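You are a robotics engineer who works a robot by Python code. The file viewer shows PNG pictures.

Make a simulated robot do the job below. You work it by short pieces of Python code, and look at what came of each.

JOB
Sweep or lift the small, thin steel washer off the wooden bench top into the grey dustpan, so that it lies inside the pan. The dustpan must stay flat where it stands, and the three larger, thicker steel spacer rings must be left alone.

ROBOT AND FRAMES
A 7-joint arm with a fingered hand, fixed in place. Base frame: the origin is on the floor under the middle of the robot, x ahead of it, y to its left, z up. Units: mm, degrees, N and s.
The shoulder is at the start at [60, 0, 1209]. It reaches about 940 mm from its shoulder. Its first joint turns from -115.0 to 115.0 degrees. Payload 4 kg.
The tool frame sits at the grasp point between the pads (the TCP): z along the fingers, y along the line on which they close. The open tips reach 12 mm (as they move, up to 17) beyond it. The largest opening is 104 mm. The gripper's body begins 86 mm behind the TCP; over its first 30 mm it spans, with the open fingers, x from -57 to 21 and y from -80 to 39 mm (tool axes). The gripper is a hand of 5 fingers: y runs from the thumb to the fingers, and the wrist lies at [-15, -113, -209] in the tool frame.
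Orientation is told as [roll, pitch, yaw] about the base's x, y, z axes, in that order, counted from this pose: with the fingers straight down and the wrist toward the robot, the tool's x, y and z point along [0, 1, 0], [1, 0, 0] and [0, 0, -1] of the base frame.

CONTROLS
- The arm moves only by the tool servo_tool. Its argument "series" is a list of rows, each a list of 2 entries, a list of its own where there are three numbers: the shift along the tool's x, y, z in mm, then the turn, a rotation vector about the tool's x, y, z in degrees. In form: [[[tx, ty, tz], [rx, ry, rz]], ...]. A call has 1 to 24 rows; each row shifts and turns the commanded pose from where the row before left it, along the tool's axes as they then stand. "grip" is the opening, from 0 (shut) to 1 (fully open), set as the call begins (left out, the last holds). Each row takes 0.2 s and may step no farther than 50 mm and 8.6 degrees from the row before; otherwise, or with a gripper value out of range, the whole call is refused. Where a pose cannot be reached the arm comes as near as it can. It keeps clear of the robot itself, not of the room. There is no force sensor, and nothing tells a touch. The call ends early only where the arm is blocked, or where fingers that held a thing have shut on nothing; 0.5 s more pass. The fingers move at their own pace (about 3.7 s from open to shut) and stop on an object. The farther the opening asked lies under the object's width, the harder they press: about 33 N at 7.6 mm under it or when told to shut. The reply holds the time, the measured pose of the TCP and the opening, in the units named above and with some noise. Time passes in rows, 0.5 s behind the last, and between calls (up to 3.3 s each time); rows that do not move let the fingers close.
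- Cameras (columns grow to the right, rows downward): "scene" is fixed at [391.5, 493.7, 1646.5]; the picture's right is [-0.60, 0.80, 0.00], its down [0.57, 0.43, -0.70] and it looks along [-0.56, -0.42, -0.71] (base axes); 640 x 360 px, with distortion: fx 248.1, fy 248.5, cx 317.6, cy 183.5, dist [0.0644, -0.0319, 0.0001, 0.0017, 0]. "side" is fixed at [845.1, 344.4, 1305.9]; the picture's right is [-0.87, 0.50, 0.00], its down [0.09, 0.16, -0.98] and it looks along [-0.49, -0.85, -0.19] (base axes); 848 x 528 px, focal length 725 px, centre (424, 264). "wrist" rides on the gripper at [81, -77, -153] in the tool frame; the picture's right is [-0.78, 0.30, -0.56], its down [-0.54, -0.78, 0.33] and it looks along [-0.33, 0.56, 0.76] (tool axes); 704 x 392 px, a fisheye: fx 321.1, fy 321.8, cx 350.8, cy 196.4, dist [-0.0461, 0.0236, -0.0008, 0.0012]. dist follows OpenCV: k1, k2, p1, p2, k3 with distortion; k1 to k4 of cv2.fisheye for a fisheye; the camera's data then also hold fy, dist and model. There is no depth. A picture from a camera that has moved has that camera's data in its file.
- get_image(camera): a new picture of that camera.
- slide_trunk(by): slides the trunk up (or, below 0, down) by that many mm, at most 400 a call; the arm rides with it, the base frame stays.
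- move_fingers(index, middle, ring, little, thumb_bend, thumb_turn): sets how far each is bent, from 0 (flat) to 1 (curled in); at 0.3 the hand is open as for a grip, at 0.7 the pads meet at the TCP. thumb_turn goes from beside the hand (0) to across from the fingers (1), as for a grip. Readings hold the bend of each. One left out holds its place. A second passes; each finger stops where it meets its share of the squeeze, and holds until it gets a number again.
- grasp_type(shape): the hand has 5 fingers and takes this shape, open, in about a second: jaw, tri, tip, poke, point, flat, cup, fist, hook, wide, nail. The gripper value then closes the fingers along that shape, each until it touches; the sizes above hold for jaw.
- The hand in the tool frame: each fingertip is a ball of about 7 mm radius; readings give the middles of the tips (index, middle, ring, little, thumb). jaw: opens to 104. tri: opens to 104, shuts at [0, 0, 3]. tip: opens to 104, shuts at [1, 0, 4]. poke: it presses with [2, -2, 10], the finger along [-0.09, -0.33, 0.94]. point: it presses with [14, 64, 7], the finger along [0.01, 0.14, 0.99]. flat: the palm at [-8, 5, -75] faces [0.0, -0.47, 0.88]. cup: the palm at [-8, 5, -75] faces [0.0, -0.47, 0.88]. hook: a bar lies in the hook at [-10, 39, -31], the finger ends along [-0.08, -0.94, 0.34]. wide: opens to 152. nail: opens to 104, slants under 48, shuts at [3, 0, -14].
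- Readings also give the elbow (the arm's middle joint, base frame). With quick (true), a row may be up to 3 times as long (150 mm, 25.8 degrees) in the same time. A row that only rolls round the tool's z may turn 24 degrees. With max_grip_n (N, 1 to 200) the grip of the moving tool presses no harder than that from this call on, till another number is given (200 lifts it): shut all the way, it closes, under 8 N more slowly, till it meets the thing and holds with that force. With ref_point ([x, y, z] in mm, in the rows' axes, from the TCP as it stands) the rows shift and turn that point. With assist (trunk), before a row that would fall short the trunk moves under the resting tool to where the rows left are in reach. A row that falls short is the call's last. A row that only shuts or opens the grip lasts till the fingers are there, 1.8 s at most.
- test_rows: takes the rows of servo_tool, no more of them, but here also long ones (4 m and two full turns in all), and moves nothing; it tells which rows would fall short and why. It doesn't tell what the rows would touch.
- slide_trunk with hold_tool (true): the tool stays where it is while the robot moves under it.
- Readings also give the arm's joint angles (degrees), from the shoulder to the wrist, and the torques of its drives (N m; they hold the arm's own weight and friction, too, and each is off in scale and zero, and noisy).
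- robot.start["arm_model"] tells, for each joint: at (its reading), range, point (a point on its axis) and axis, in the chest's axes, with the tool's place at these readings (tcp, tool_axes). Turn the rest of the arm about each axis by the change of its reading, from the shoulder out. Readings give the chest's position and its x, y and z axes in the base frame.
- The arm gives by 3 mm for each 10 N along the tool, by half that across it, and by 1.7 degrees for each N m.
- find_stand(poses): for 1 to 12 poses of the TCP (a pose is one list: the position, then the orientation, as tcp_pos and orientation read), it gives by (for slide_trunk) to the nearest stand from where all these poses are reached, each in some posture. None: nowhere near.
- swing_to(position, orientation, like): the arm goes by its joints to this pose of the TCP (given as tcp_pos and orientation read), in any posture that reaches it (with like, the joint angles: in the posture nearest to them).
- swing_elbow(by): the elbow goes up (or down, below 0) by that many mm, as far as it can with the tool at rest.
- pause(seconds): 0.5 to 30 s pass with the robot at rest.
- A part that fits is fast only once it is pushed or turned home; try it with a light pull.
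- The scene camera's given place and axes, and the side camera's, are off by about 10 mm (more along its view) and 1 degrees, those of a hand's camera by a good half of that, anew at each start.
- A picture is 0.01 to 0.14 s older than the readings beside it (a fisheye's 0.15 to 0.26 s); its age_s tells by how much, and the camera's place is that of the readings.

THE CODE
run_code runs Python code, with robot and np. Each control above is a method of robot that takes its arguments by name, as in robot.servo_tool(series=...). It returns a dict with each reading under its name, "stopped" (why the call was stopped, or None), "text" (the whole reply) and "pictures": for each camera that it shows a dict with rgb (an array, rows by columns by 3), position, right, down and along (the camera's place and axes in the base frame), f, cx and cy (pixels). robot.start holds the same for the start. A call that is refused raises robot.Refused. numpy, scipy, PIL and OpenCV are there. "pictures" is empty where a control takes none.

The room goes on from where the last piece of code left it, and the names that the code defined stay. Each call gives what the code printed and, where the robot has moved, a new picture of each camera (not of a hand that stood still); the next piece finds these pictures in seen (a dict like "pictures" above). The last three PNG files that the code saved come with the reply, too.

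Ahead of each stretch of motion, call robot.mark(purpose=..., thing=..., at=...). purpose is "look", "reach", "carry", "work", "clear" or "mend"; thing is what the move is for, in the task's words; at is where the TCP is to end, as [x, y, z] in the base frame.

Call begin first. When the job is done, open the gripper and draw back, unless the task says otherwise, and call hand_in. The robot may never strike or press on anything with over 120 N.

Request:
begin()

```text
The code runs in /workdir/runs/start0.
time_s: 0.0
tcp_pos: [367.9, -386.5, 1215.3]
orientation: [0.0, 0.2, 0.0]
grip_width: 103.6
shape: jaw
bend: [0.3, 0.3, 0.3, 0.3, 0.3, 0.97]
fingertips: [[6.1, 58.0, 3.3], [-10.9, 59.2, 3.8], [-27.7, 58.9, 0.0], [-42.7, 57.1, -19.0], [0.2, -59.5, 1.4]]
joint angles: [66.8, 19.1, 3.3, 90.1, 37.7, 58.8, -80.4]
joint torques: [-0.74, -18.43, 0.34, -5.68, 0.51, -0.31, -0.31]
elbow: [106.7, -104.0, 1538.5]
trunk travel left (down, up): [-789.0, 201.0]
chest position: [2.1, -0.9, 1209.7]
chest axes: [[1.0, -0.0002, -0.0006], [0.0002, 1.0, 0.0006], [0.0006, -0.0006, 1.0]]
at 0 s; pictures: scene, wrist, side
```

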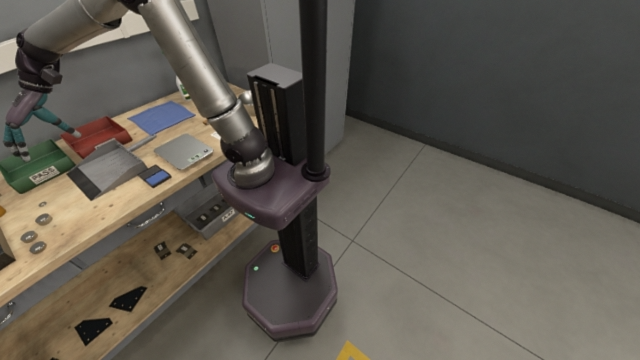

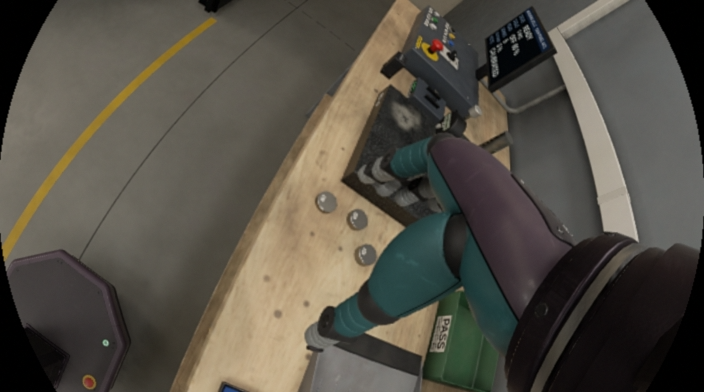

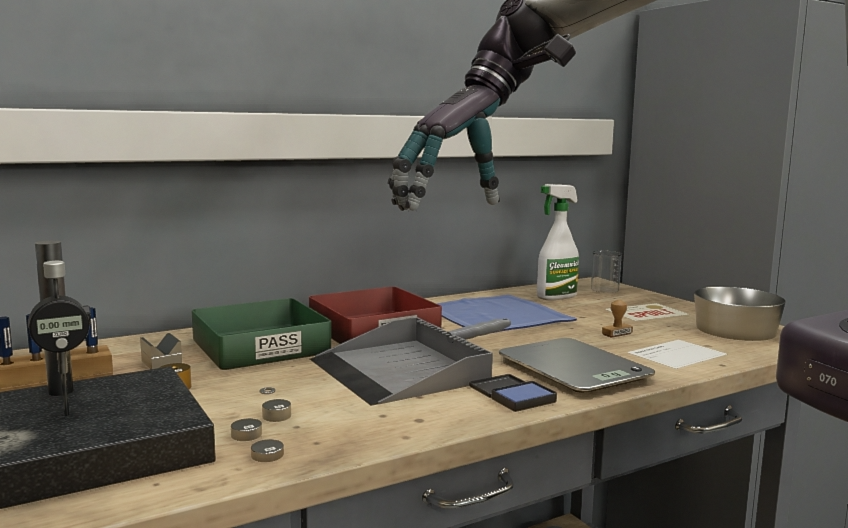

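```python
import cv2
from PIL import Image
S=robot.start
print(S.keys())
for k,v in S['pictures'].items():
    print(k,{a:(b if a!='rgb' else b.shape) for a,b in v.items()})
print(S['arm_model'])
def crop(p,x0,y0,x1,y1,s,name):
    im=p['rgb'][y0:y1,x0:x1]
    im=cv2.resize(im,None,fx=s,fy=s,interpolation=cv2.INTER_CUBIC)
    Image.fromarray(im).save(name)
P=S['pictures']
crop(P['side'],200,300,520,480,4,'a.png')
crop(P['scene'],0,120,180,270,6,'b.png')
crop(P['wrist'],280,170,480,392,5,'c.png')
```

```text
dict_keys(['stopped', 'text', 'time_s', 'tcp_pos', 'orientation', 'grip_width', 'shape', 'bend', 'fingertips', 'joint angles', 'joint torques', 'elbow', 'trunk travel left (down, up)', 'chest position', 'chest axes', 'pictures', 'arm_model'])
scene {'position': array([ 391.5,  493.7, 1646.5]), 'right': array([-0.5961,  0.8029,  0.    ]), 'down': array([ 0.5733,  0.4256, -0.7001]), 'along': array([-0.5622, -0.4173, -0.714 ]), 'f': 248.1, 'cx': 317.6, 'cy': 183.5, 'fy': 248.5, 'dist': array([ 0.0644, -0.0319,  0.0001,  0.0017,  0.    ]), 'model': 'radial', 'age_s': 0.095, 'rgb': (360, 640, 3)}
wrist {'position': array([ 291.5, -303.9, 1366.9]), 'right': array([ 0.2966, -0.777 ,  0.5553]), 'down': array([-0.7783, -0.5336, -0.3308]), 'along': array([ 0.5533, -0.3341, -0.763 ]), 'f': 321.1, 'cx': 350.8, 'cy': 196.4, 'fy': 321.8, 'dist': array([-0.0461,  0.0236, -0.0008,  0.0012]), 'model': 'fisheye', 'age_s': 0.191, 'rgb': (392, 704, 3)}
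side {'position': array([ 845.1,  344.4, 1305.9]), 'right': array([-0.8685,  0.4956,  0.    ]), 'down': array([ 0.0939,  0.1645, -0.9819]), 'along': array([-0.4866, -0.8528, -0.1894]), 'f': 725.3, 'cx': 424.0, 'cy': 264.0, 'age_s': 0.109, 'rgb': (528, 848, 3)}
{'at': [66.79, 19.11, 3.31, 90.09, 37.68, 58.78, -80.41], 'range': [[-112.0, 112.0], [-18.0, 155.0], [-147.0, 147.0], [2.0, 152.0], [-164.0, 164.0], [-115.0, 115.0], [-172.0, 172.0]], 'point': [[59.3, 0.6, -99.9], [59.2, 0.7, 0.1], [72.7, -30.8, 99.4], [104.2, -104.4, 331.0], [151.8, -198.9, 294.3], [252.9, -399.8, 216.3], [294.9, -399.9, 160.4]], 'axis': [[0.0006, -0.0006, -1.0], [0.9191, 0.3941, 0.0004], [0.1284, -0.3003, 0.9452], [0.896, 0.4436, 0.0192], [0.4248, -0.844, -0.3275], [0.788, 0.1666, 0.5926], [0.6012, -0.0014, -0.7991]], 'slides': [False, False, False, False, False, False, False], 'tcp': [366.2, -385.1, 7.0], 'tool_axes': [[0.0009, 1.0, -0.0011], [1.0, -0.0009, -0.0007], [-0.0007, -0.0011, -1.0]]}
at 0 s; pictures: a.png, b.png, c.png
```

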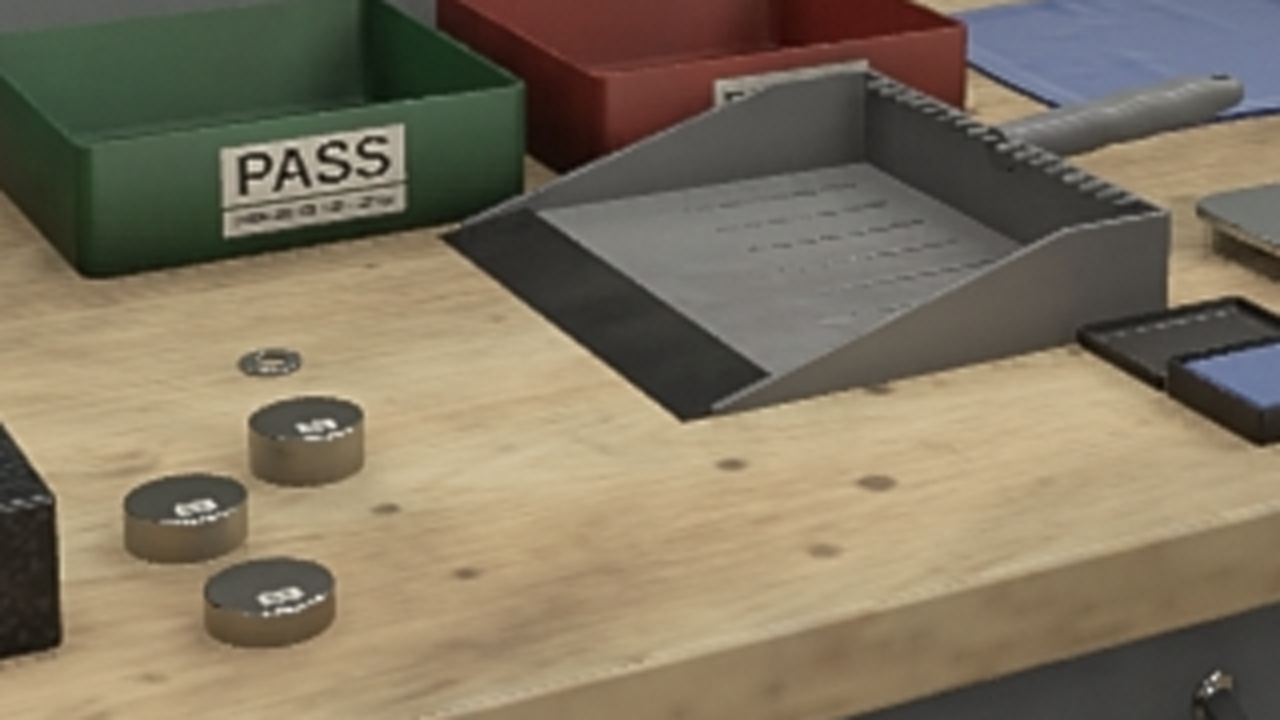

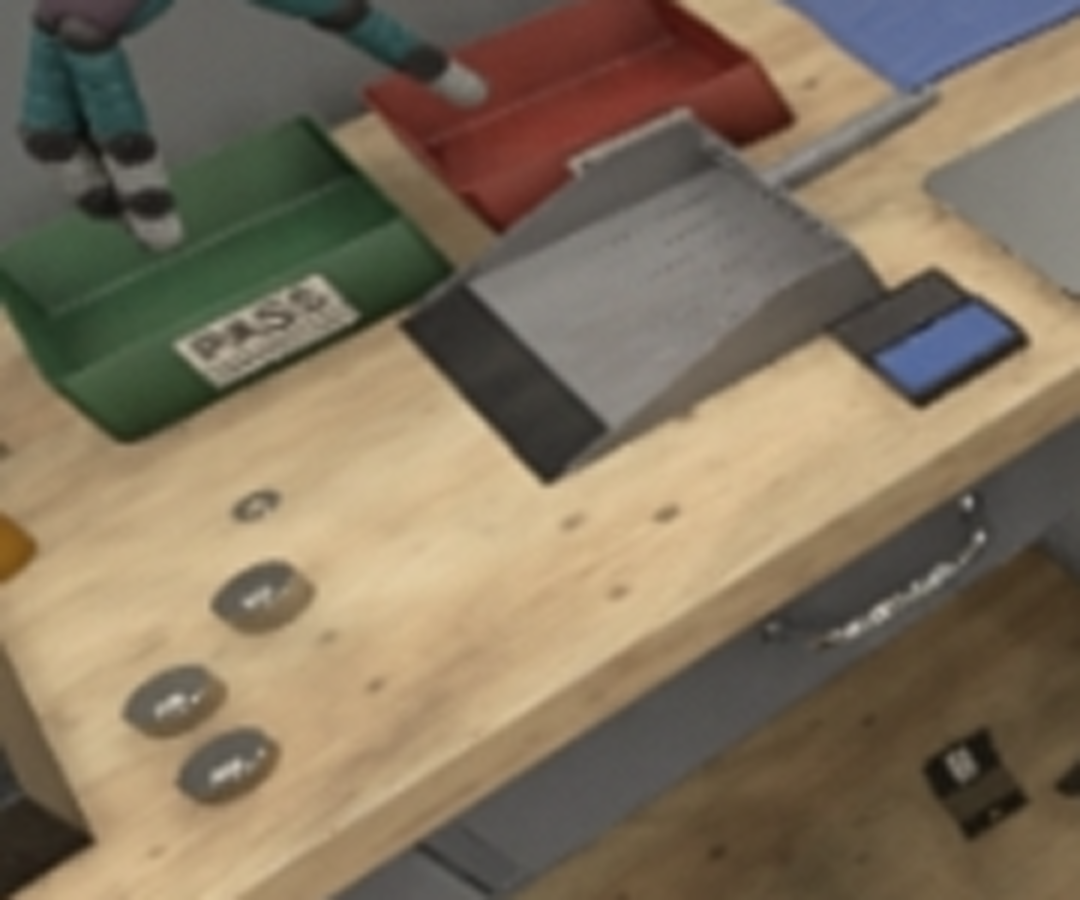

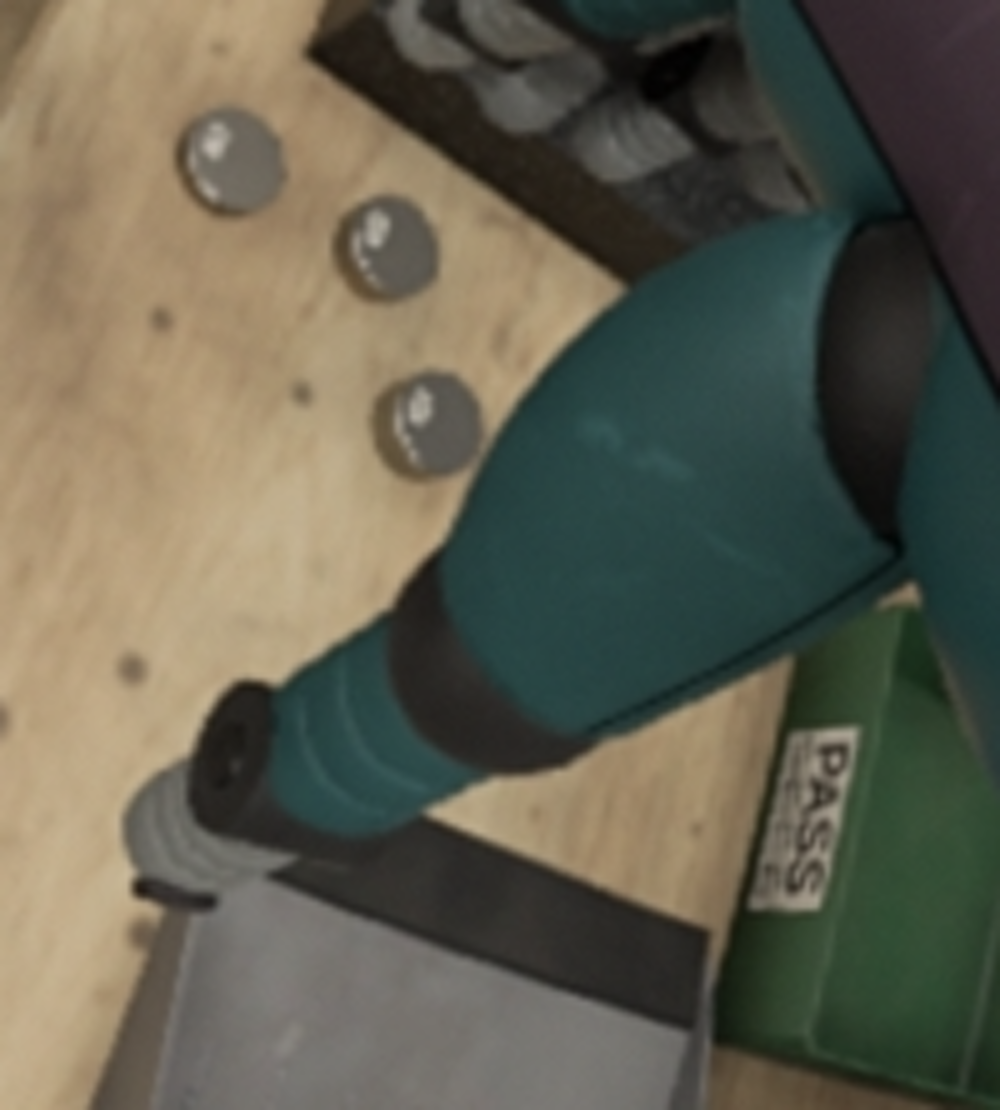

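```python
from scipy.spatial.transform import Rotation as Rot
from scipy.optimize import least_squares
def camR(p): 
    R=np.array([p['right'],p['down'],p['along']]).T
    u,s,vt=np.linalg.svd(R); return u@vt
def K(p): return np.array([[p['f'],0,p['cx']],[0,p.get('fy',p['f']),p['cy']],[0,0,1.]])
def projc(p,Xc):
    Xc=np.atleast_2d(Xc).astype(float)
    m=p.get('model')
    if m=='fisheye':
        return cv2.fisheye.projectPoints(Xc[None],np.zeros(3),np.zeros(3),K(p),np.array(p['dist'],float))[0].reshape(-1,2)
    d=np.array(p['dist'],float) if m else np.zeros(5)
    return cv2.projectPoints(Xc,np.zeros(3),np.zeros(3),K(p),d)[0].reshape(-1,2)
def pose(p,c=None):
    R=camR(p);t=np.array(p['position'],float)
    if c is not None:
        t=t+R@c[:3]; R=R@Rot.from_rotvec(np.radians(c[3:])).as_matrix()
    return R,t
def proj(p,X,c=None):
    R,t=pose(p,c); return projc(p,(np.atleast_2d(X)-t)@R)
def ray(p,uv,c=None):
    uv=np.array(uv,float).reshape(1,1,2); m=p.get('model')
    if m=='fisheye': n=cv2.fisheye.undistortPoints(uv,K(p),np.array(p['dist'],float))
    else: n=cv2.undistortPoints(uv,K(p),np.array(p['dist'],float) if m else np.zeros(5))
    R,t=pose(p,c); d=R@np.r_[n.ravel(),1]; return t,d/np.linalg.norm(d)
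def tri(rs):
    A=np.zeros((3,3));b=np.zeros(3)
    for t,d in rs:
        M=np.eye(3)-np.outer(d,d);A+=M;b+=M@t
    X=np.linalg.solve(A,b)
    return X,[round(float(np.linalg.norm(np.cross(X-t,d))),1) for t,d in rs]
def onz(p,uv,z,c=None):
    t,d=ray(p,uv,c); return t+d*(z-t[2])/d[2]
def un(o,s): return lambda u,v:(o[0]+(u+.5)/s-.5,o[1]+(v+.5)/s-.5)
sa=un((200,300),4);sb=un((0,120),6);sc=un((280,170),5)
F={'A':dict(side=sa(386,509),scene=sb(327,636),wrist=sc(302,393)),
'B':dict(side=sa(465,573),scene=sb(376,685),wrist=sc(162,319)),
'C':dict(side=sa(731,464),scene=sb(571,521),wrist=sc(132,667)),
'D':dict(side=sa(876,483),scene=sb(667,514),wrist=(277.7,313.5)),
'E':dict(side=sa(823,550),scene=sb(617,592)),
'lipfar':dict(side=sa(441,236),scene=sb(400,322),wrist=sc(710,933)),
'lipnear':dict(side=sa(684,421),scene=sb(548,485)),
'washer':dict(side=sa(269,361),scene=sb(255,505)),
's1':dict(side=sa(306,418),scene=sb(255,594),wrist=sc(436,421)),
}
np.set_printoptions(precision=2,suppress=True)
for k,o in F.items(): print(k,tri([ray(P[c],uv) for c,uv in o.items()]))
ims={c:[robot.get_image(camera=c)['pictures'][c] for i in range(8)] for c in ['side','scene','wrist']}
P0={}
for c in ims:
    P0[c]=dict(ims[c][-1]); P0[c]['rgb']=np.mean([i['rgb'] for i in ims[c]],0).round().astype(np.uint8)
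    for a in ['position','right','down','along']: P0[c][a]=np.mean([i[a] for i in ims[c]],0)
print([i['position'] for i in ims['wrist']])
crop(P0['side'],220,370,320,470,10,'a.png')
crop(P0['side'],360,80,540,230,6,'b.png')
crop(P0['wrist'],200,100,500,392,4,'c.png')
```

```text
A (array([ 528.77, -534.45,  907.89]), [11.9, 13.7, 13.6])
B (array([ 524.26, -474.83,  908.15]), [11.7, 12.6, 12.5])
C (array([ 410.07, -510.63,  910.1 ]), [13.3, 15.0, 13.0])
D (array([ 373.45, -472.77,  909.6 ]), [13.2, 14.1, 11.8])
E (array([ 409.06, -474.24,  888.85]), [2.7, 2.7])
lipfar (array([ 405.35, -799.94,  905.25]), [13.8, 19.0, 17.8])
lipnear (array([ 397.05, -607.87,  885.58]), [1.9, 1.9])
washer (array([ 517.44, -739.06,  888.3 ]), [0.9, 0.9])
s1 (array([ 540.02, -581.36,  923.85]), [11.9, 12.8, 14.7])
[array([ 291.5, -303.9, 1366.9]), array([ 291.5, -303.9, 1366.9]), array([ 291.5, -303.9, 1366.9]), array([ 291.5, -303.9, 1366.9]), array([ 291.5, -303.9, 1366.9]), array([ 291.5, -303.9, 1366.9]), array([ 291.5, -303.9, 1366.9]), array([ 291.5, -303.9, 1366.9])]
at 0 s; pictures: a.png, b.png, c.png
```

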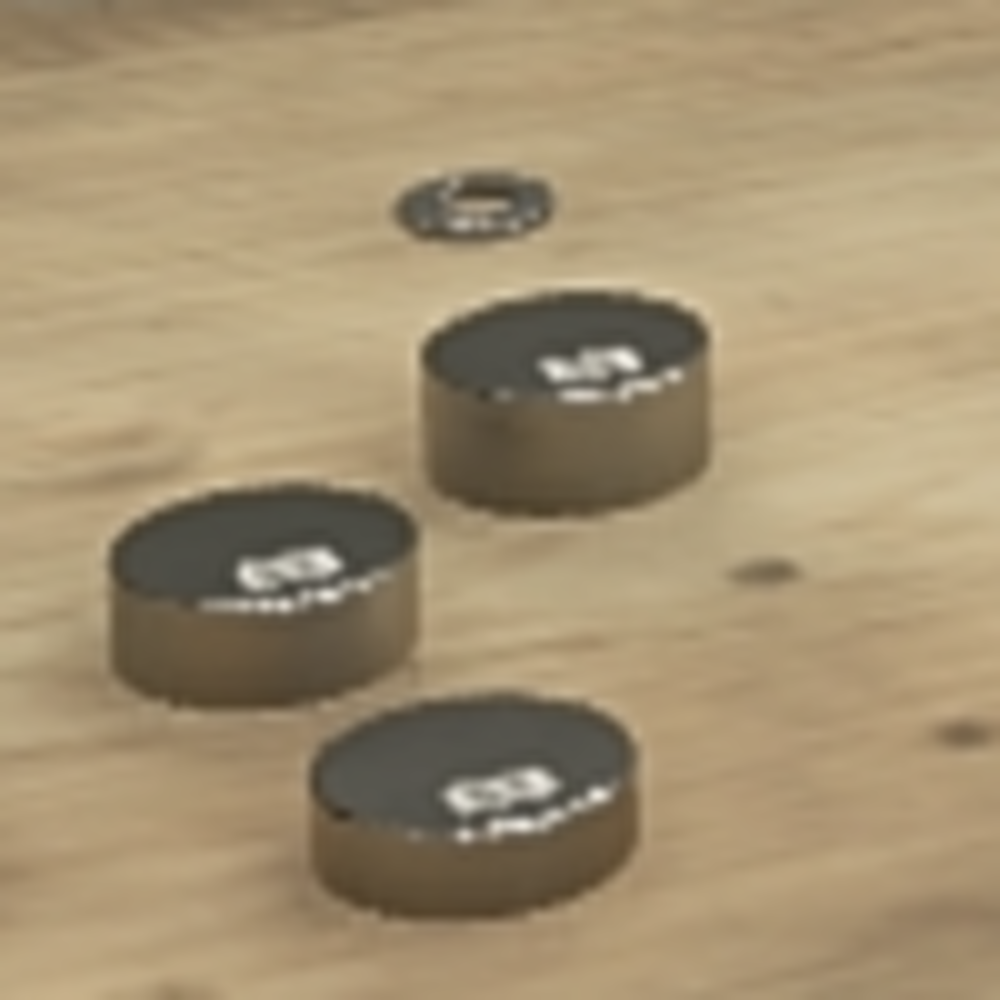

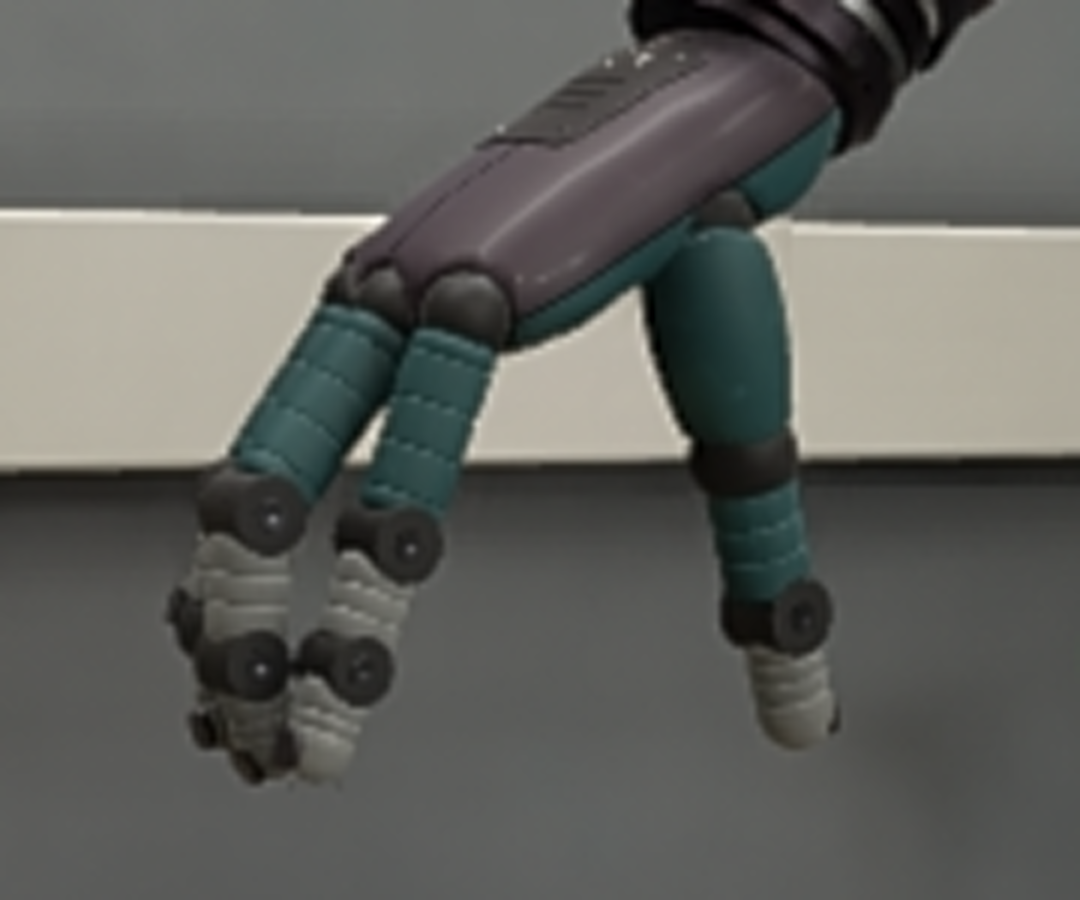

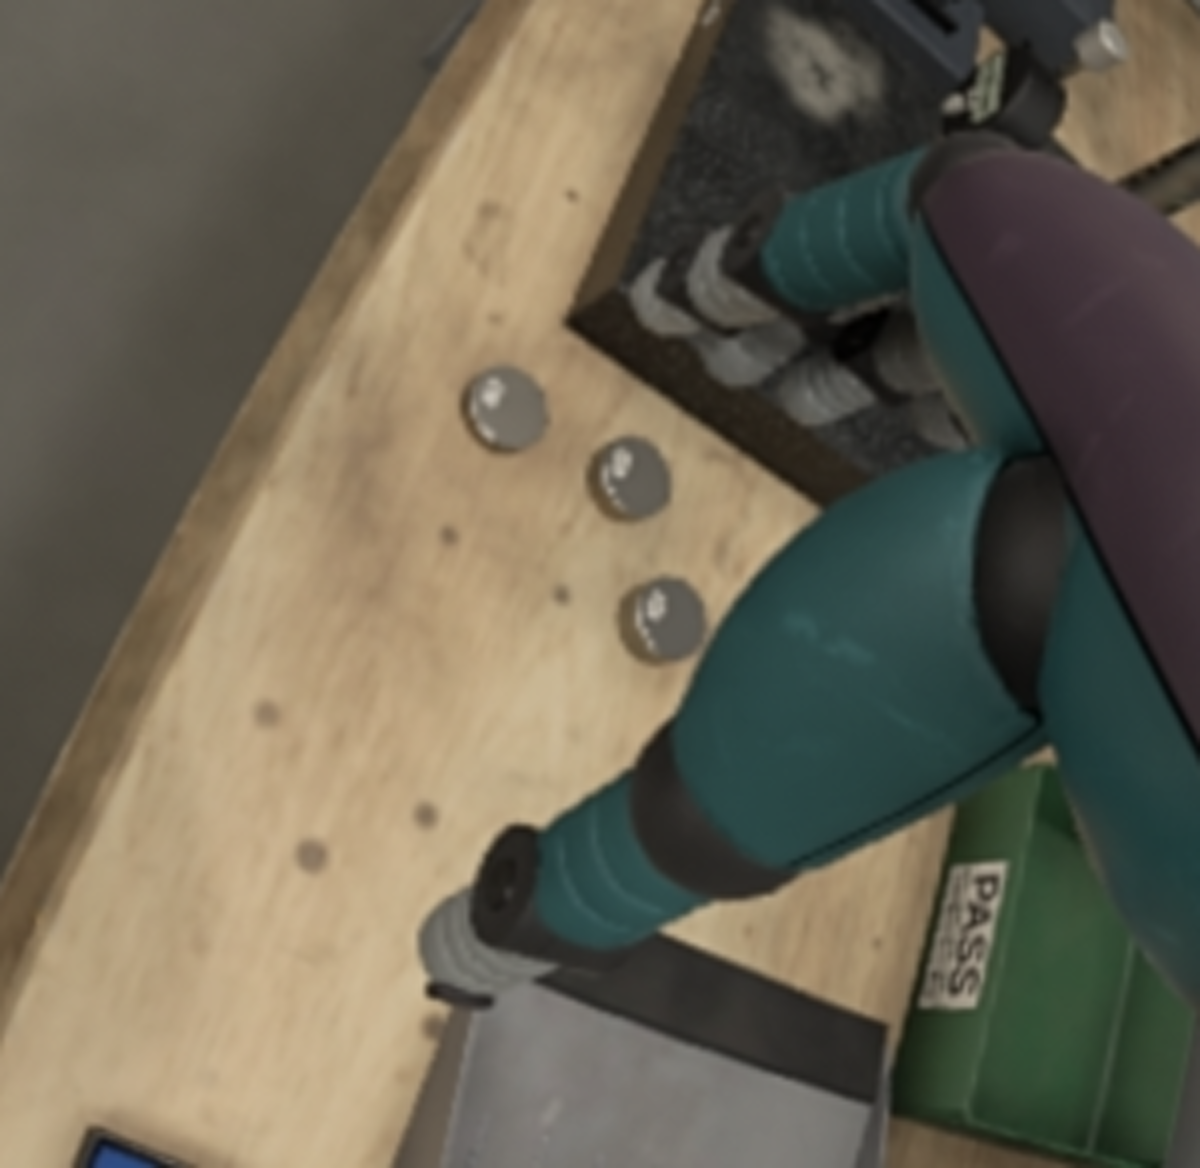

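```python
sd=un((360,80),6); se=un((200,100),4)
F['E']['wrist']=se(266,714);F['D']['wrist']=se(311,856)
F['gran']=dict(side=sa(62,648),scene=sb(92,838),wrist=se(564,321))
R0=np.array([[0,1,0],[1,0,0],[0,0,-1.]]).T
def toolR(o): return Rot.from_euler('xyz',o,degrees=True).as_matrix()@R0
def tips(r): return np.array(r['tcp_pos'])+np.array(r['fingertips'])@toolR(r['orientation']).T
T=tips(S)
for c in P: print(c,proj(P[c],T[[0,4]]))
print(sd(322,757),sd(795,715),sb(160,230),sb(466,88),se(660,297),se(470,940))
# obs: (name, camname, pic, uv, sigma)
OBS=[(k,c,P[c],uv,0.5) for k,o in F.items() for c,uv in o.items()]
KN=[(T[0],'side',P['side'],sd(322,757),1.5),(T[4],'side',P['side'],sd(795,715),1.5),
    (T[0],'scene',P['scene'],sb(160,230),1),(T[4],'scene',P['scene'],sb(466,88),1),
    (T[0],'wrist',P['wrist'],se(660,297),4),(T[4],'wrist',P['wrist'],se(470,940),4)]
H={'washer':2.0,'s1':None}
def BA(OBS,KN,H,verbose=True):
    names=sorted({o[0] for o in OBS}); cams=['side','scene','wrist']
    x0=np.r_[np.zeros(18),900,np.concatenate([onz(*[o for o in OBS if o[0]==n][0][2:4],900) for n in names])]
    sig=np.r_[6,6,10,.6,.6,.6,6,6,10,.6,.6,.6,3.5,3.5,5,.4,.4,.4]
    def f(x):
        C={c:x[6*i:6*i+6] for i,c in enumerate(cams)};X={n:x[19+3*i:22+3*i] for i,n in enumerate(names)}
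        r=[x[:18]/sig]
        for n,c,p,uv,s in OBS: r.append((proj(p,X[n],C[c])[0]-uv)/s)
        for Y,c,p,uv,s in KN: r.append((proj(p,Y,C[c])[0]-uv)/s)
        for n in names:
            h=H.get(n,0)
            if h is not None: r.append([(X[n][2]-x[18]-h)/0.5])
        return np.concatenate(r)
    s=least_squares(f,x0);x=s.x
    sd_=np.sqrt(np.diag(np.linalg.inv(s.jac.T@s.jac)))
    C={c:x[6*i:6*i+6] for i,c in enumerate(cams)};X={n:x[19+3*i:22+3*i] for i,n in enumerate(names)}
    if verbose:
        print('cost',s.cost,'z',x[18],sd_[18]);print(C)
        for i,n in enumerate(names): print(n,X[n],sd_[19+3*i:22+3*i])
        print(s.fun[18:18+2*len(OBS)+2*len(KN)].round(1))
    return C,X,x[18]
C,X,zb=BA(OBS,KN,H)
```

```text
scene [[ 37.38 164.86]
 [ 85.94 141.27]]
wrist [[370.13 178.06]
 [320.76 351.29]]
side [[428.22 206.84]
 [507.66 199.28]]
(413.25, 205.75) (492.08333333333337, 198.75) (26.25, 157.91666666666666) (77.25, 134.25) (364.625, 173.875) (317.125, 334.625)
cost 17.518836404873593 z 899.8825992034339 2.8295028916575773
{'side': array([ 0.61, -0.64, -2.05, -0.19,  1.22, -0.61]), 'scene': array([ 4.69,  5.96, 22.94, -0.5 , -0.15, -0.23]), 'wrist': array([ 2.1 ,  3.29, -7.69, -0.37, -0.05, -0.18])}
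A [ 517.92 -529.23  899.72] [1.86 3.44 2.85]
B [ 513.9  -469.82  899.75] [1.79 3.07 2.84]
C [ 399.15 -506.12  900.01] [1.66 3.11 2.84]
D [ 362.35 -467.78  899.87] [1.66 2.84 2.83]
E [ 405.41 -428.77  899.95] [1.59 2.68 2.82]
gran [ 640.83 -479.98  900.12] [2.34 3.46 2.87]
lipfar [ 393.31 -788.95  899.82] [2.26 5.71 2.91]
lipnear [ 395.2  -550.02  899.83] [1.93 3.79 2.86]
s1 [ 528.54 -576.25  916.61] [1.92 3.73 2.86]
washer [ 509.37 -674.35  901.86] [2.14 5.03 2.88]
[ 0.3 -0.2 -0.2 -0.2  0.2 -0.4  0.3 -0.1 -0.6 -0.2  0.  -0.1 -0.3  0.1
  0.2  0.6 -0.2  0.4 -0.2 -0.1 -0.1  0.1 -0.3  0.2 -0.2  0.1  0.5  0.
 -0.   0.  -0.  -0.4 -0.3  0.3 -0.2  0.2  0.1 -0.2 -0.2  0.2  0.2  0.1
 -0.4 -0.2  0.9  1.2 -0.4 -1.7  1.1 -0.9 -0.8 -0.3  1.   0.9 -0.7  0.9
 -0.3 -0.5  0.  -0.2  1.   0.5  0.3  0.2  0.6 -0.5  0.2  0.8]
at 0 s; pictures: none, as the robot has not moved
```

```python
for n,a,b in [('floor back far',sa(864,163),sb(706,163)),('top back far',sa(866,70),sb(694,118)),('top back near',sa(1168,211),sb(853,250)),('lip in far',sa(535,209),sb(466,283)),('lip in near',sa(772,374),sb(607,430)),('green top l',sa(85,145),sb(50,385)),('green bot l',sa(90,277),sb(125,442))]:
    print(n,tri([ray(P['side'],a,C['side']),ray(P['scene'],b,C['scene'])]))
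sw=un((220,370),10)
print('dia',np.linalg.norm(onz(P['side'],sw(394,208),901,C['side'])-onz(P['side'],sw(556,205),901,C['side'])))
def rows_to(p0,R_0,pts):
    rows=[];p=np.array(p0,float);R=R_0
    for q,Rq in pts:
        rows.append([(R.T@(np.array(q)-p)).tolist(),np.degrees(Rot.from_matrix(R.T@Rq).as_rotvec()).tolist()]);p=np.array(q,float);R=Rq
    return rows
def line(p0,Ra,p1,Rb,n,ease=True):
    rv=Rot.from_matrix(Ra.T@Rb).as_rotvec();out=[]
    for i in range(1,n+1):
        s=i/n
        if ease: s=0.5*s+0.5*(3*s*s-2*s**3)
        out.append((np.array(p0)+(np.array(p1)-np.array(p0))*s,Ra@Rot.from_rotvec(rv*s).as_matrix()))
    return out
p0=np.array(S['tcp_pos']);Ra=toolR(S['orientation'])
for yaw in [0,-20,-35,-50]:
    Rb=toolR([0,0,yaw])
    pts=line(p0,Ra,[509,-674,980],Rb,12)+[([509,-674,890],Rb),([509,-674,950],Rb),([300,-670,950],Rb),([300,-670,900],Rb)]
    print(yaw,robot.test_rows(series=rows_to(p0,Ra,pts))['text'])
    print(robot.find_stand(poses=[[509,-674,890,0,0,yaw],[300,-670,900,0,0,yaw]])['text'])
```

```text
floor back far (array([ 186.99, -783.03,  908.14]), [4.5, 4.5])
top back far (array([ 177.5 , -791.7 ,  944.73]), [1.5, 1.5])
top back near (array([ 185.18, -542.66,  949.9 ]), [0.4, 0.4])
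lip in far (array([ 349.7 , -787.27,  905.62]), [0.1, 0.1])
lip in near (array([ 353.06, -560.87,  906.4 ]), [0.1, 0.1])
green top l (array([ 544.66, -793.71,  961.23]), [0.5, 0.5])
green bot l (array([ 542.67, -802.05,  902.2 ]), [0.6, 0.6])
dia 24.36768586623679
0 would fall short: row 10, 11, 12, 13, 14, 15 (row 10: joint 4 at its end (1 is at the shoulder); short by 33.0 mm and 0.0 degrees; the last pose is in reach with the trunk moved by -50.0 mm; with assist the robot looks for a place from which the rows are in reach)
fingertips at the last pose, as now bent (base frame): [[358.0, -664.0, 897.0], [359.0, -681.0, 896.0], [359.0, -698.0, 900.0], [357.0, -713.0, 919.0], [241.0, -669.0, 898.0]]
by: None
-20 would fall short: row 11, 12, 13, 14, 15 (row 11: joint 4 at its end (1 is at the shoulder); short by 19.0 mm and 1.0 degrees; another posture of the arm reaches the last pose; with assist the robot looks for a place from which the rows are in reach)
fingertips at the last pose, as now bent (base frame): [[356.0, -684.0, 897.0], [351.0, -700.0, 896.0], [345.0, -716.0, 900.0], [338.0, -730.0, 919.0], [244.0, -649.0, 898.0]]
by: None
-35 would fall short: row 12, 13, 14 (row 12: joint 4 at its end (1 is at the shoulder); short by 12.0 mm and 1.0 degrees; another posture of the arm reaches the last pose; with assist the robot looks for a place from which the rows are in reach)
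fingertips at the last pose, as now bent (base frame): [[350.0, -698.0, 897.0], [341.0, -712.0, 896.0], [332.0, -726.0, 900.0], [321.0, -737.0, 919.0], [251.0, -636.0, 898.0]]
by: None
-50 would fall short: row 13 (row 13: joint 4 at its end (1 is at the shoulder); short by 22.0 mm and 0.0 degrees; another posture of the arm reaches the last pose; with assist the robot looks for a place from which the rows are in reach)
fingertips at the last pose, as now bent (base frame): [[341.0, -710.0, 897.0], [329.0, -722.0, 896.0], [316.0, -732.0, 900.0], [303.0, -741.0, 919.0], [262.0, -624.0, 898.0]]
by: None
at 0 s; pictures: scene, wrist, side
```

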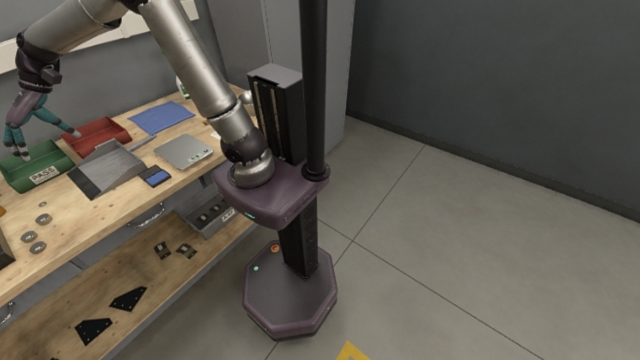

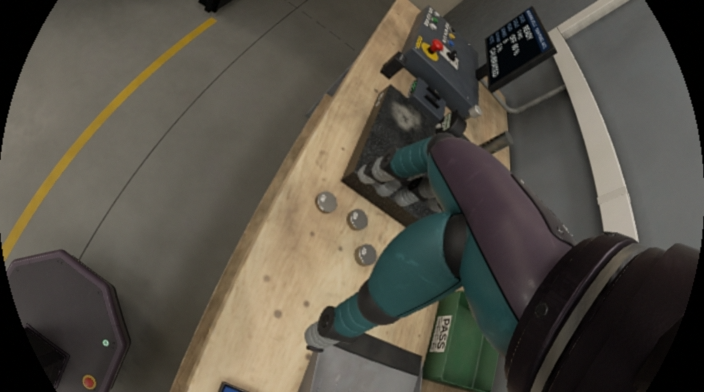

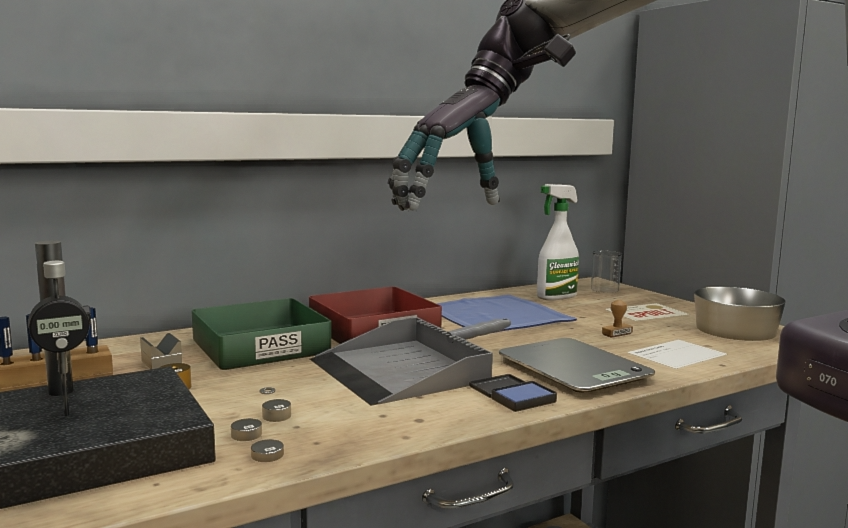

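```python
AM=S['arm_model']
def fk(q,full=False):
    R=np.eye(3);t=np.zeros(3);pts=[]
    for i in range(7):
        a=np.array(AM['axis'][i]);a=a/np.linalg.norm(a);p=np.array(AM['point'][i])
        pts.append(R@p+t)
        Ri=Rot.from_rotvec(a*np.radians(q[i]-AM['at'][i])).as_matrix()
        t=t+R@(p-Ri@p);R=R@Ri
    out=R@np.array(AM['tcp'])+t,R@np.array(AM['tool_axes']).T
    return (*out,pts) if full else out
lo,hi=np.array(AM['range']).T
def ik(p,R,chest,q0=None):
    q0=np.array(AM['at'] if q0 is None else q0,float)
    def f(q):
        a,b=fk(q);return np.r_[a+chest-p,5*np.degrees(Rot.from_matrix(b@R.T).as_rotvec()),0.003*(q-q0)]
    s=least_squares(f,np.clip(q0,lo+.1,hi-.1),bounds=(lo,hi));return s.x,np.linalg.norm(s.fun[:6])
for j4 in [2,10,20,30,40,50]:
    q=np.array(AM['at']);q[3]=j4;pts=fk(q,True)[2];print(j4,np.linalg.norm(pts[5]-pts[1]))
ch=np.array(S['chest position'])
for dz in [0,-50,-100]:
  for yaw in [-45,-56,-65]:
    for pitch in [0,-5,-10]:
        q,e=ik(np.array([509,-674,893.]),toolR([0,pitch,yaw]),ch+[0,0,dz]);print(dz,yaw,pitch,q.round(0),round(e,1))
for yaw in [-45,-56,-65]:
  for pitch in [0,-3,-6]:
    print(yaw,pitch,robot.find_stand(poses=[[509,-674,893,0,pitch,yaw]])['text'])
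```

```text
2 700.0275355414511
10 697.4652256172647
20 689.4869690429557
30 676.2613003647863
40 657.8888749105333
50 634.5095179364533
0 -45 0 [ 59.  98.  -3.   2.  15.  44. -20.] 8.2
0 -45 -5 [ 58.  93. -12.  14.  32.  34. -29.] 0.0
0 -45 -10 [ 58.  88.  -8.  27.  42.  23. -43.] 0.0
0 -56 0 [ 57.  98. -14.   2.  16.  43.  -3.] 3.4
0 -56 -5 [ 54.  90. -22.  21.  32.  29. -12.] 0.0
0 -56 -10 [ 52.  87. -21.  31.  43.  19. -24.] 0.0
0 -65 0 [ 56.  98. -20.   2.  12.  43.  12.] 2.3
0 -65 -5 [ 50.  91. -31.  22.  29.  29.   6.] 0.0
0 -65 -10 [ 47.  88. -35.  32.  41.  19.  -2.] 0.0
-50 -45 0 [ 59.  94.  -9.   2.  20.  48. -19.] 3.3
-50 -45 -5 [ 57.  85. -13.  21.  34.  35. -30.] 0.0
-50 -45 -10 [ 58.  81. -10.  32.  42.  25. -42.] 0.0
-50 -56 0 [ 56.  91. -19.   9.  22.  44.  -4.] 0.0
-50 -56 -5 [ 53.  84. -23.  27.  33.  31. -13.] 0.0
-50 -56 -10 [ 51.  80. -22.  36.  42.  21. -24.] 0.0
-50 -65 0 [ 54.  90. -25.  11.  20.  44.   9.] 0.0
-50 -65 -5 [ 49.  84. -31.  27.  31.  31.   3.] 0.0
-50 -65 -10 [ 46.  82. -34.  36.  40.  21.  -4.] 0.0
-100 -45 0 [ 59.  90. -11.   2.  22.  53. -18.] 1.4
-100 -45 -5 [ 57.  80. -14.  24.  33.  38. -29.] 0.0
-100 -45 -10 [ 57.  76. -11.  34.  41.  28. -39.] 0.0
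-100 -56 0 [ 56.  85. -20.  13.  23.  47.  -5.] 0.0
-100 -56 -5 [ 52.  78. -23.  29.  32.  34. -13.] 0.0
-100 -56 -10 [ 51.  75. -23.  38.  40.  24. -22.] 0.0
-100 -65 0 [ 53.  84. -25.  14.  21.  46.   8.] 0.0
-100 -65 -5 [ 49.  79. -31.  29.  30.  34.   2.] 0.0
-100 -65 -10 [ 45.  77. -34.  38.  38.  24.  -4.] 0.0
-45 0 by: None
-45 -3 by: None
-45 -6 by: None
-56 0 by: None
-56 -3 by: None
-56 -6 by: None
-65 0 by: None
-65 -3 by: None
-65 -6 by: None
at 0 s; pictures: scene, wrist, side
```

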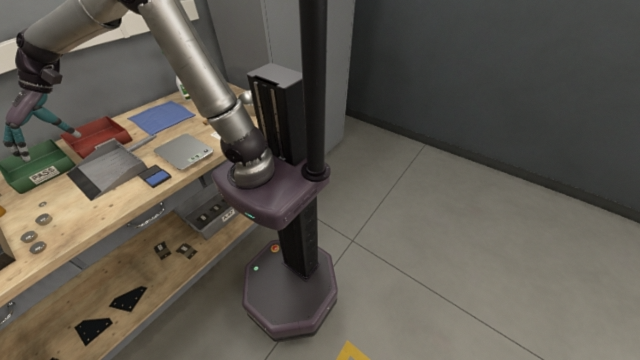

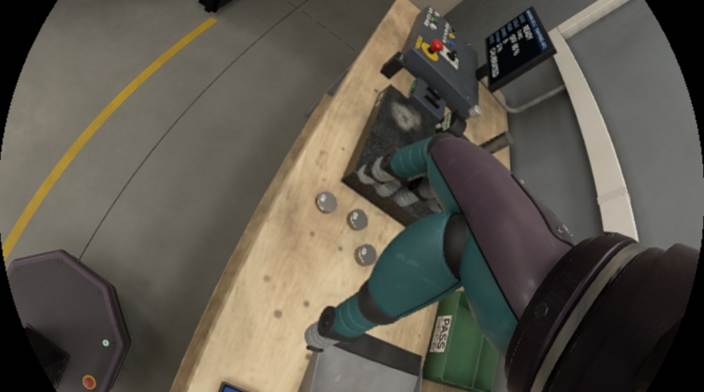

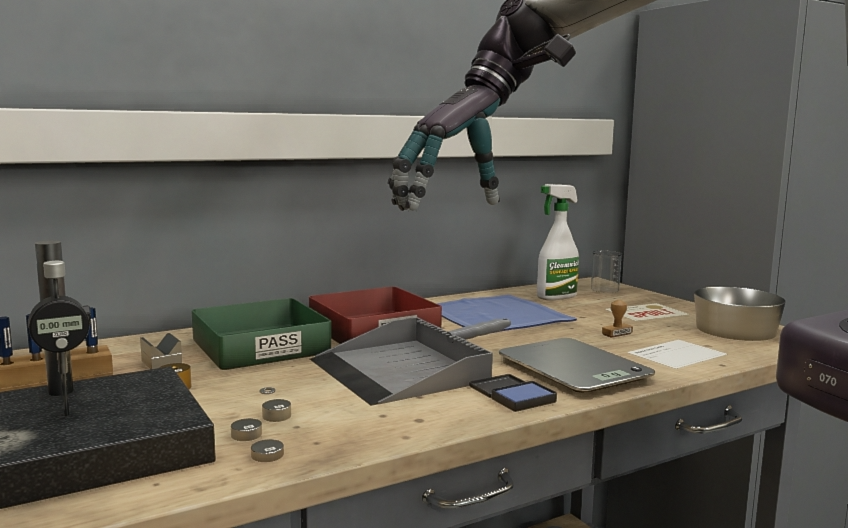

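```python
robot.mark(purpose='reach',thing='small thin steel washer',at=[509,-674,900])
r=robot.slide_trunk(by=-100);print(r['text'])
r=robot.grasp_type(shape='nail');print(r['text'])
def snap(n=6,cams=('side','scene','wrist')):
    out={}
    for c in cams:
        L=[robot.get_image(camera=c)['pictures'][c] for i in range(n)]
        out[c]=dict(L[-1]);out[c]['rgb']=np.mean([i['rgb'] for i in L],0).round().astype(np.uint8)
    return out
r1=r;P1=snap()
p0=np.array(r['tcp_pos']);Ra=toolR(r['orientation'])
for o in [[0,0,-56],[0,0,-64],[5,0,-70],[8,0,-72],[-5,0,-55]]:
    Rb=toolR(o)
    pts=line(p0,Ra,[505,-668,980],Rb,12)+[([509,-674,893],Rb),([512,-678,893],Rb),([515,-682,893],Rb),([518,-686,893],Rb)]
    print(o,robot.test_rows(series=rows_to(p0,Ra,pts))['text'],ik(np.array([509,-674,893.]),Rb,np.array(r['chest position'])))
```

```text
time_s: 1.8
tcp_pos: [366.9, -386.3, 1116.0]
orientation: [0.0, 0.2, 0.0]
grip_width: 103.6
shape: jaw
bend: [0.3, 0.3, 0.3, 0.3, 0.3, 0.97]
fingertips: [[6.1, 58.0, 3.3], [-10.9, 59.2, 3.8], [-27.7, 58.9, 0.0], [-42.7, 57.1, -19.0], [0.2, -59.5, 1.4]]
joint angles: [66.9, 19.0, 3.5, 89.9, 37.5, 58.9, -80.2]
joint torques: [-0.73, -17.78, 0.67, -5.34, 0.51, -0.41, -0.37]
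elbow: [105.1, -105.1, 1438.8]
trunk travel left (down, up): [-689.0, 301.0]
chest position: [0.2, -0.5, 1108.9]
chest axes: [[1.0, 0.0, -0.0006], [0.0, 1.0, 0.0006], [0.0006, -0.0006, 1.0]]
time_s: 2.7
tcp_pos: [367.8, -387.0, 1114.5]
orientation: [0.0, 0.2, 0.0]
grip_width: 103.5
shape: nail
bend: [0.3, 0.92, 0.93, 0.93, 0.3, 0.97]
fingertips: [[1.7, 57.5, 3.6], [-8.5, -4.2, -44.9], [-24.8, -6.7, -52.3], [-36.8, -8.6, -55.9], [0.2, -59.5, 1.4]]
joint angles: [66.9, 19.1, 3.5, 90.0, 37.5, 58.8, -80.2]
joint torques: [-0.79, -18.68, 0.43, -5.69, 0.48, -0.32, -0.33]
elbow: [105.1, -105.1, 1438.8]
trunk travel left (down, up): [-689.0, 301.0]
chest position: [0.2, -0.5, 1108.9]
chest axes: [[1.0, 0.0, -0.0006], [0.0, 1.0, 0.0006], [0.0006, -0.0006, 1.0]]
[0, 0, -56] would fall short: row 15, 16 (row 15: joint 4 at its end (1 is at the shoulder); short by 5.0 mm and 0.0 degrees; no clear posture reaches the last pose from here; it does with the tool turned by [-25.0, -17.0, 0.0] degrees about the base axes; with assist the robot looks for a place from which the rows are in reach)
fingertips at the last pose, as now bent (base frame): [[550.0, -733.0, 891.0], [508.0, -687.0, 939.0], [493.0, -693.0, 946.0], [482.0, -698.0, 950.0], [484.0, -636.0, 892.0]] (array([ 55.84,  85.65, -19.41,  10.52,  22.15,  47.56,  -4.51]), np.float64(0.0024839779290130497))
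[0, 0, -64] would fall short: row 15, 16 (row 15: joint 4 at its end (1 is at the shoulder); short by 4.0 mm and 0.0 degrees; no clear posture reaches the last pose from here; it does with the tool turned by [-10.0, -28.0, 0.0] degrees about the base axes; with assist the robot looks for a place from which the rows are in reach)
fingertips at the last pose, as now bent (base frame): [[543.0, -737.0, 891.0], [507.0, -685.0, 939.0], [492.0, -690.0, 946.0], [480.0, -693.0, 950.0], [491.0, -632.0, 892.0]] (array([ 53.7 ,  84.89, -24.25,  12.55,  20.06,  46.91,   7.  ]), np.float64(0.0020245564934524606))
[5, 0, -70] would fall short: row 16 (row 16: joint 4 at its end (1 is at the shoulder); short by 6.0 mm and 0.0 degrees; no clear posture reaches the last pose from here; it does with the tool turned by [-13.0, -27.0, -2.0] degrees about the base axes; with assist the robot looks for a place from which the rows are in reach)
fingertips at the last pose, as now bent (base frame): [[537.0, -740.0, 891.0], [504.0, -686.0, 938.0], [487.0, -689.0, 944.0], [475.0, -691.0, 947.0], [497.0, -630.0, 892.0]] (array([ 53.04,  83.07, -25.75,  17.11,  23.29,  44.33,  12.42]), np.float64(0.001475126465682148))
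[8, 0, -72] every row is in reach
fingertips at the last pose, as now bent (base frame): [[536.0, -740.0, 891.0], [502.0, -686.0, 937.0], [485.0, -688.0, 942.0], [472.0, -690.0, 944.0], [499.0, -629.0, 892.0]] (array([ 52.91,  81.91, -25.85,  20.07,  26.09,  42.32,  12.97]), np.float64(0.001262940493107959))
[-5, 0, -55] would fall short: row 15, 16 (row 15: joint 4 at its end (1 is at the shoulder); short by 5.0 mm and 0.0 degrees; no clear posture reaches the last pose from here; it does with the tool turned by [-24.0, -17.0, 3.0] degrees about the base axes; with assist the robot looks for a place from which the rows are in reach)
fingertips at the last pose, as now bent (base frame): [[551.0, -733.0, 891.0], [511.0, -685.0, 940.0], [497.0, -691.0, 948.0], [486.0, -696.0, 953.0], [484.0, -637.0, 892.0]] (array([ 54.15,  85.45, -22.32,  11.05,  19.66,  47.16,  -3.86]), np.float64(0.002293029450514984))
at 3 s; pictures: scene, wrist, side
```

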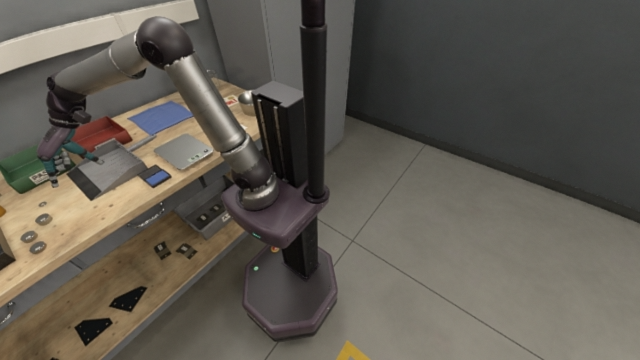

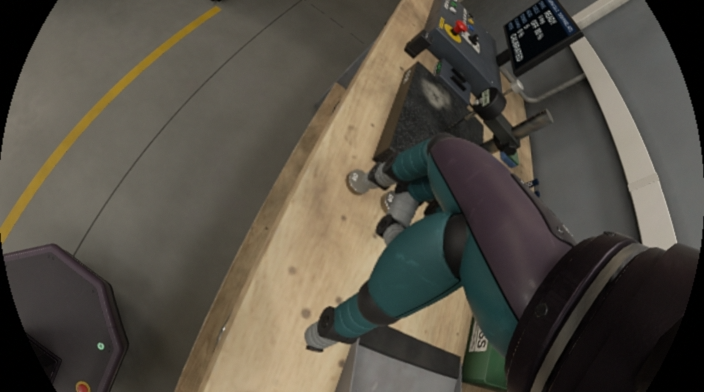

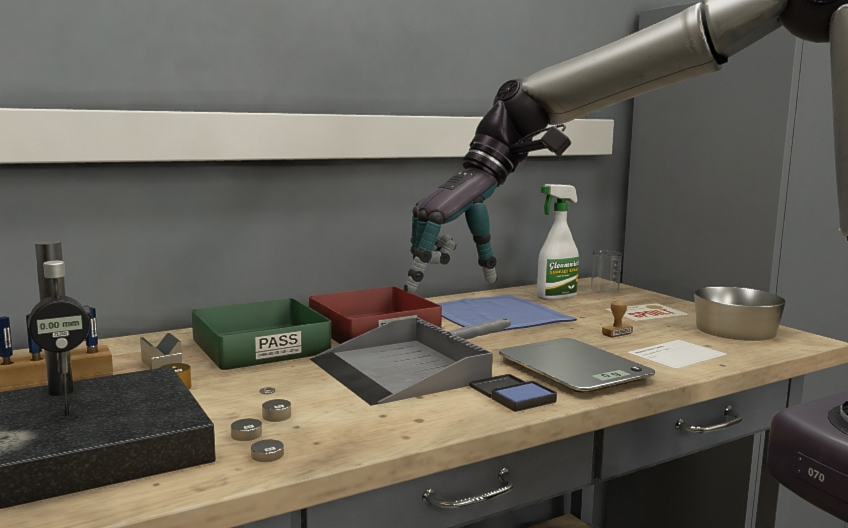

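```python
Rb=toolR([0,0,-60])
pc=np.array(r['tcp_pos']);Rc=toolR([0,0,0])
pt=np.array([500,-660,962.])
pts=line(pc,Rc,pt,Rb,14)
# keep the path a little high over the spacer and pan
pts=[(p+np.array([0,0,18*np.sin(np.pi*(i+1)/14)]),R) for i,(p,R) in enumerate(pts)]
rows=rows_to(pc,Rc,pts)
t=robot.test_rows(series=rows)['text'];print(t)
if t.startswith('every'):
    robot.mark(purpose='reach',thing='small thin steel washer',at=pt.tolist())
    r=robot.servo_tool(series=rows,grip=35/104);print(r['text'])
    pc=pt;Rc=Rb;r2=r;P2=snap()
    crop(P2['wrist'],200,100,500,392,4,'c.png')
    crop(P2['side'],200,270,360,420,7,'a.png')
    crop(P1['wrist'],200,100,500,392,4,'b.png')
```

```text
every row is in reach
fingertips at the last pose, as now bent (base frame): [[528.0, -709.0, 960.0], [489.0, -660.0, 1008.0], [474.0, -665.0, 1015.0], [462.0, -670.0, 1019.0], [469.0, -608.0, 961.0]]
time_s: 6.9
tcp_pos: [497.5, -659.2, 961.8]
orientation: [0.0, 0.1, -59.8]
grip_width: 34.9
shape: nail
bend: [0.68, 0.93, 0.95, 0.96, 0.48, 1.0]
fingertips: [[2.1, 25.0, -14.2], [-8.5, -3.8, -47.4], [-25.0, -6.6, -55.0], [-36.2, -8.2, -61.1], [1.7, -25.2, -15.4]]
joint angles: [51.1, 71.5, -25.2, 28.7, 26.9, 45.4, -4.5]
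joint torques: [-1.27, -34.5, -1.45, -5.53, 0.07, -1.05, -0.36]
elbow: [267.9, -255.1, 1220.6]
joints allow a turn about the tool's z of: [30.0, -30.0]
trunk travel left (down, up): [-689.0, 301.0]
chest position: [2.0, -1.2, 1109.1]
chest axes: [[1.0, 0.0, -0.0014], [0.0, 1.0, 0.0014], [0.0014, -0.0014, 1.0]]
at 7 s; pictures: scene, wrist, side, c.png, a.png, b.png
```

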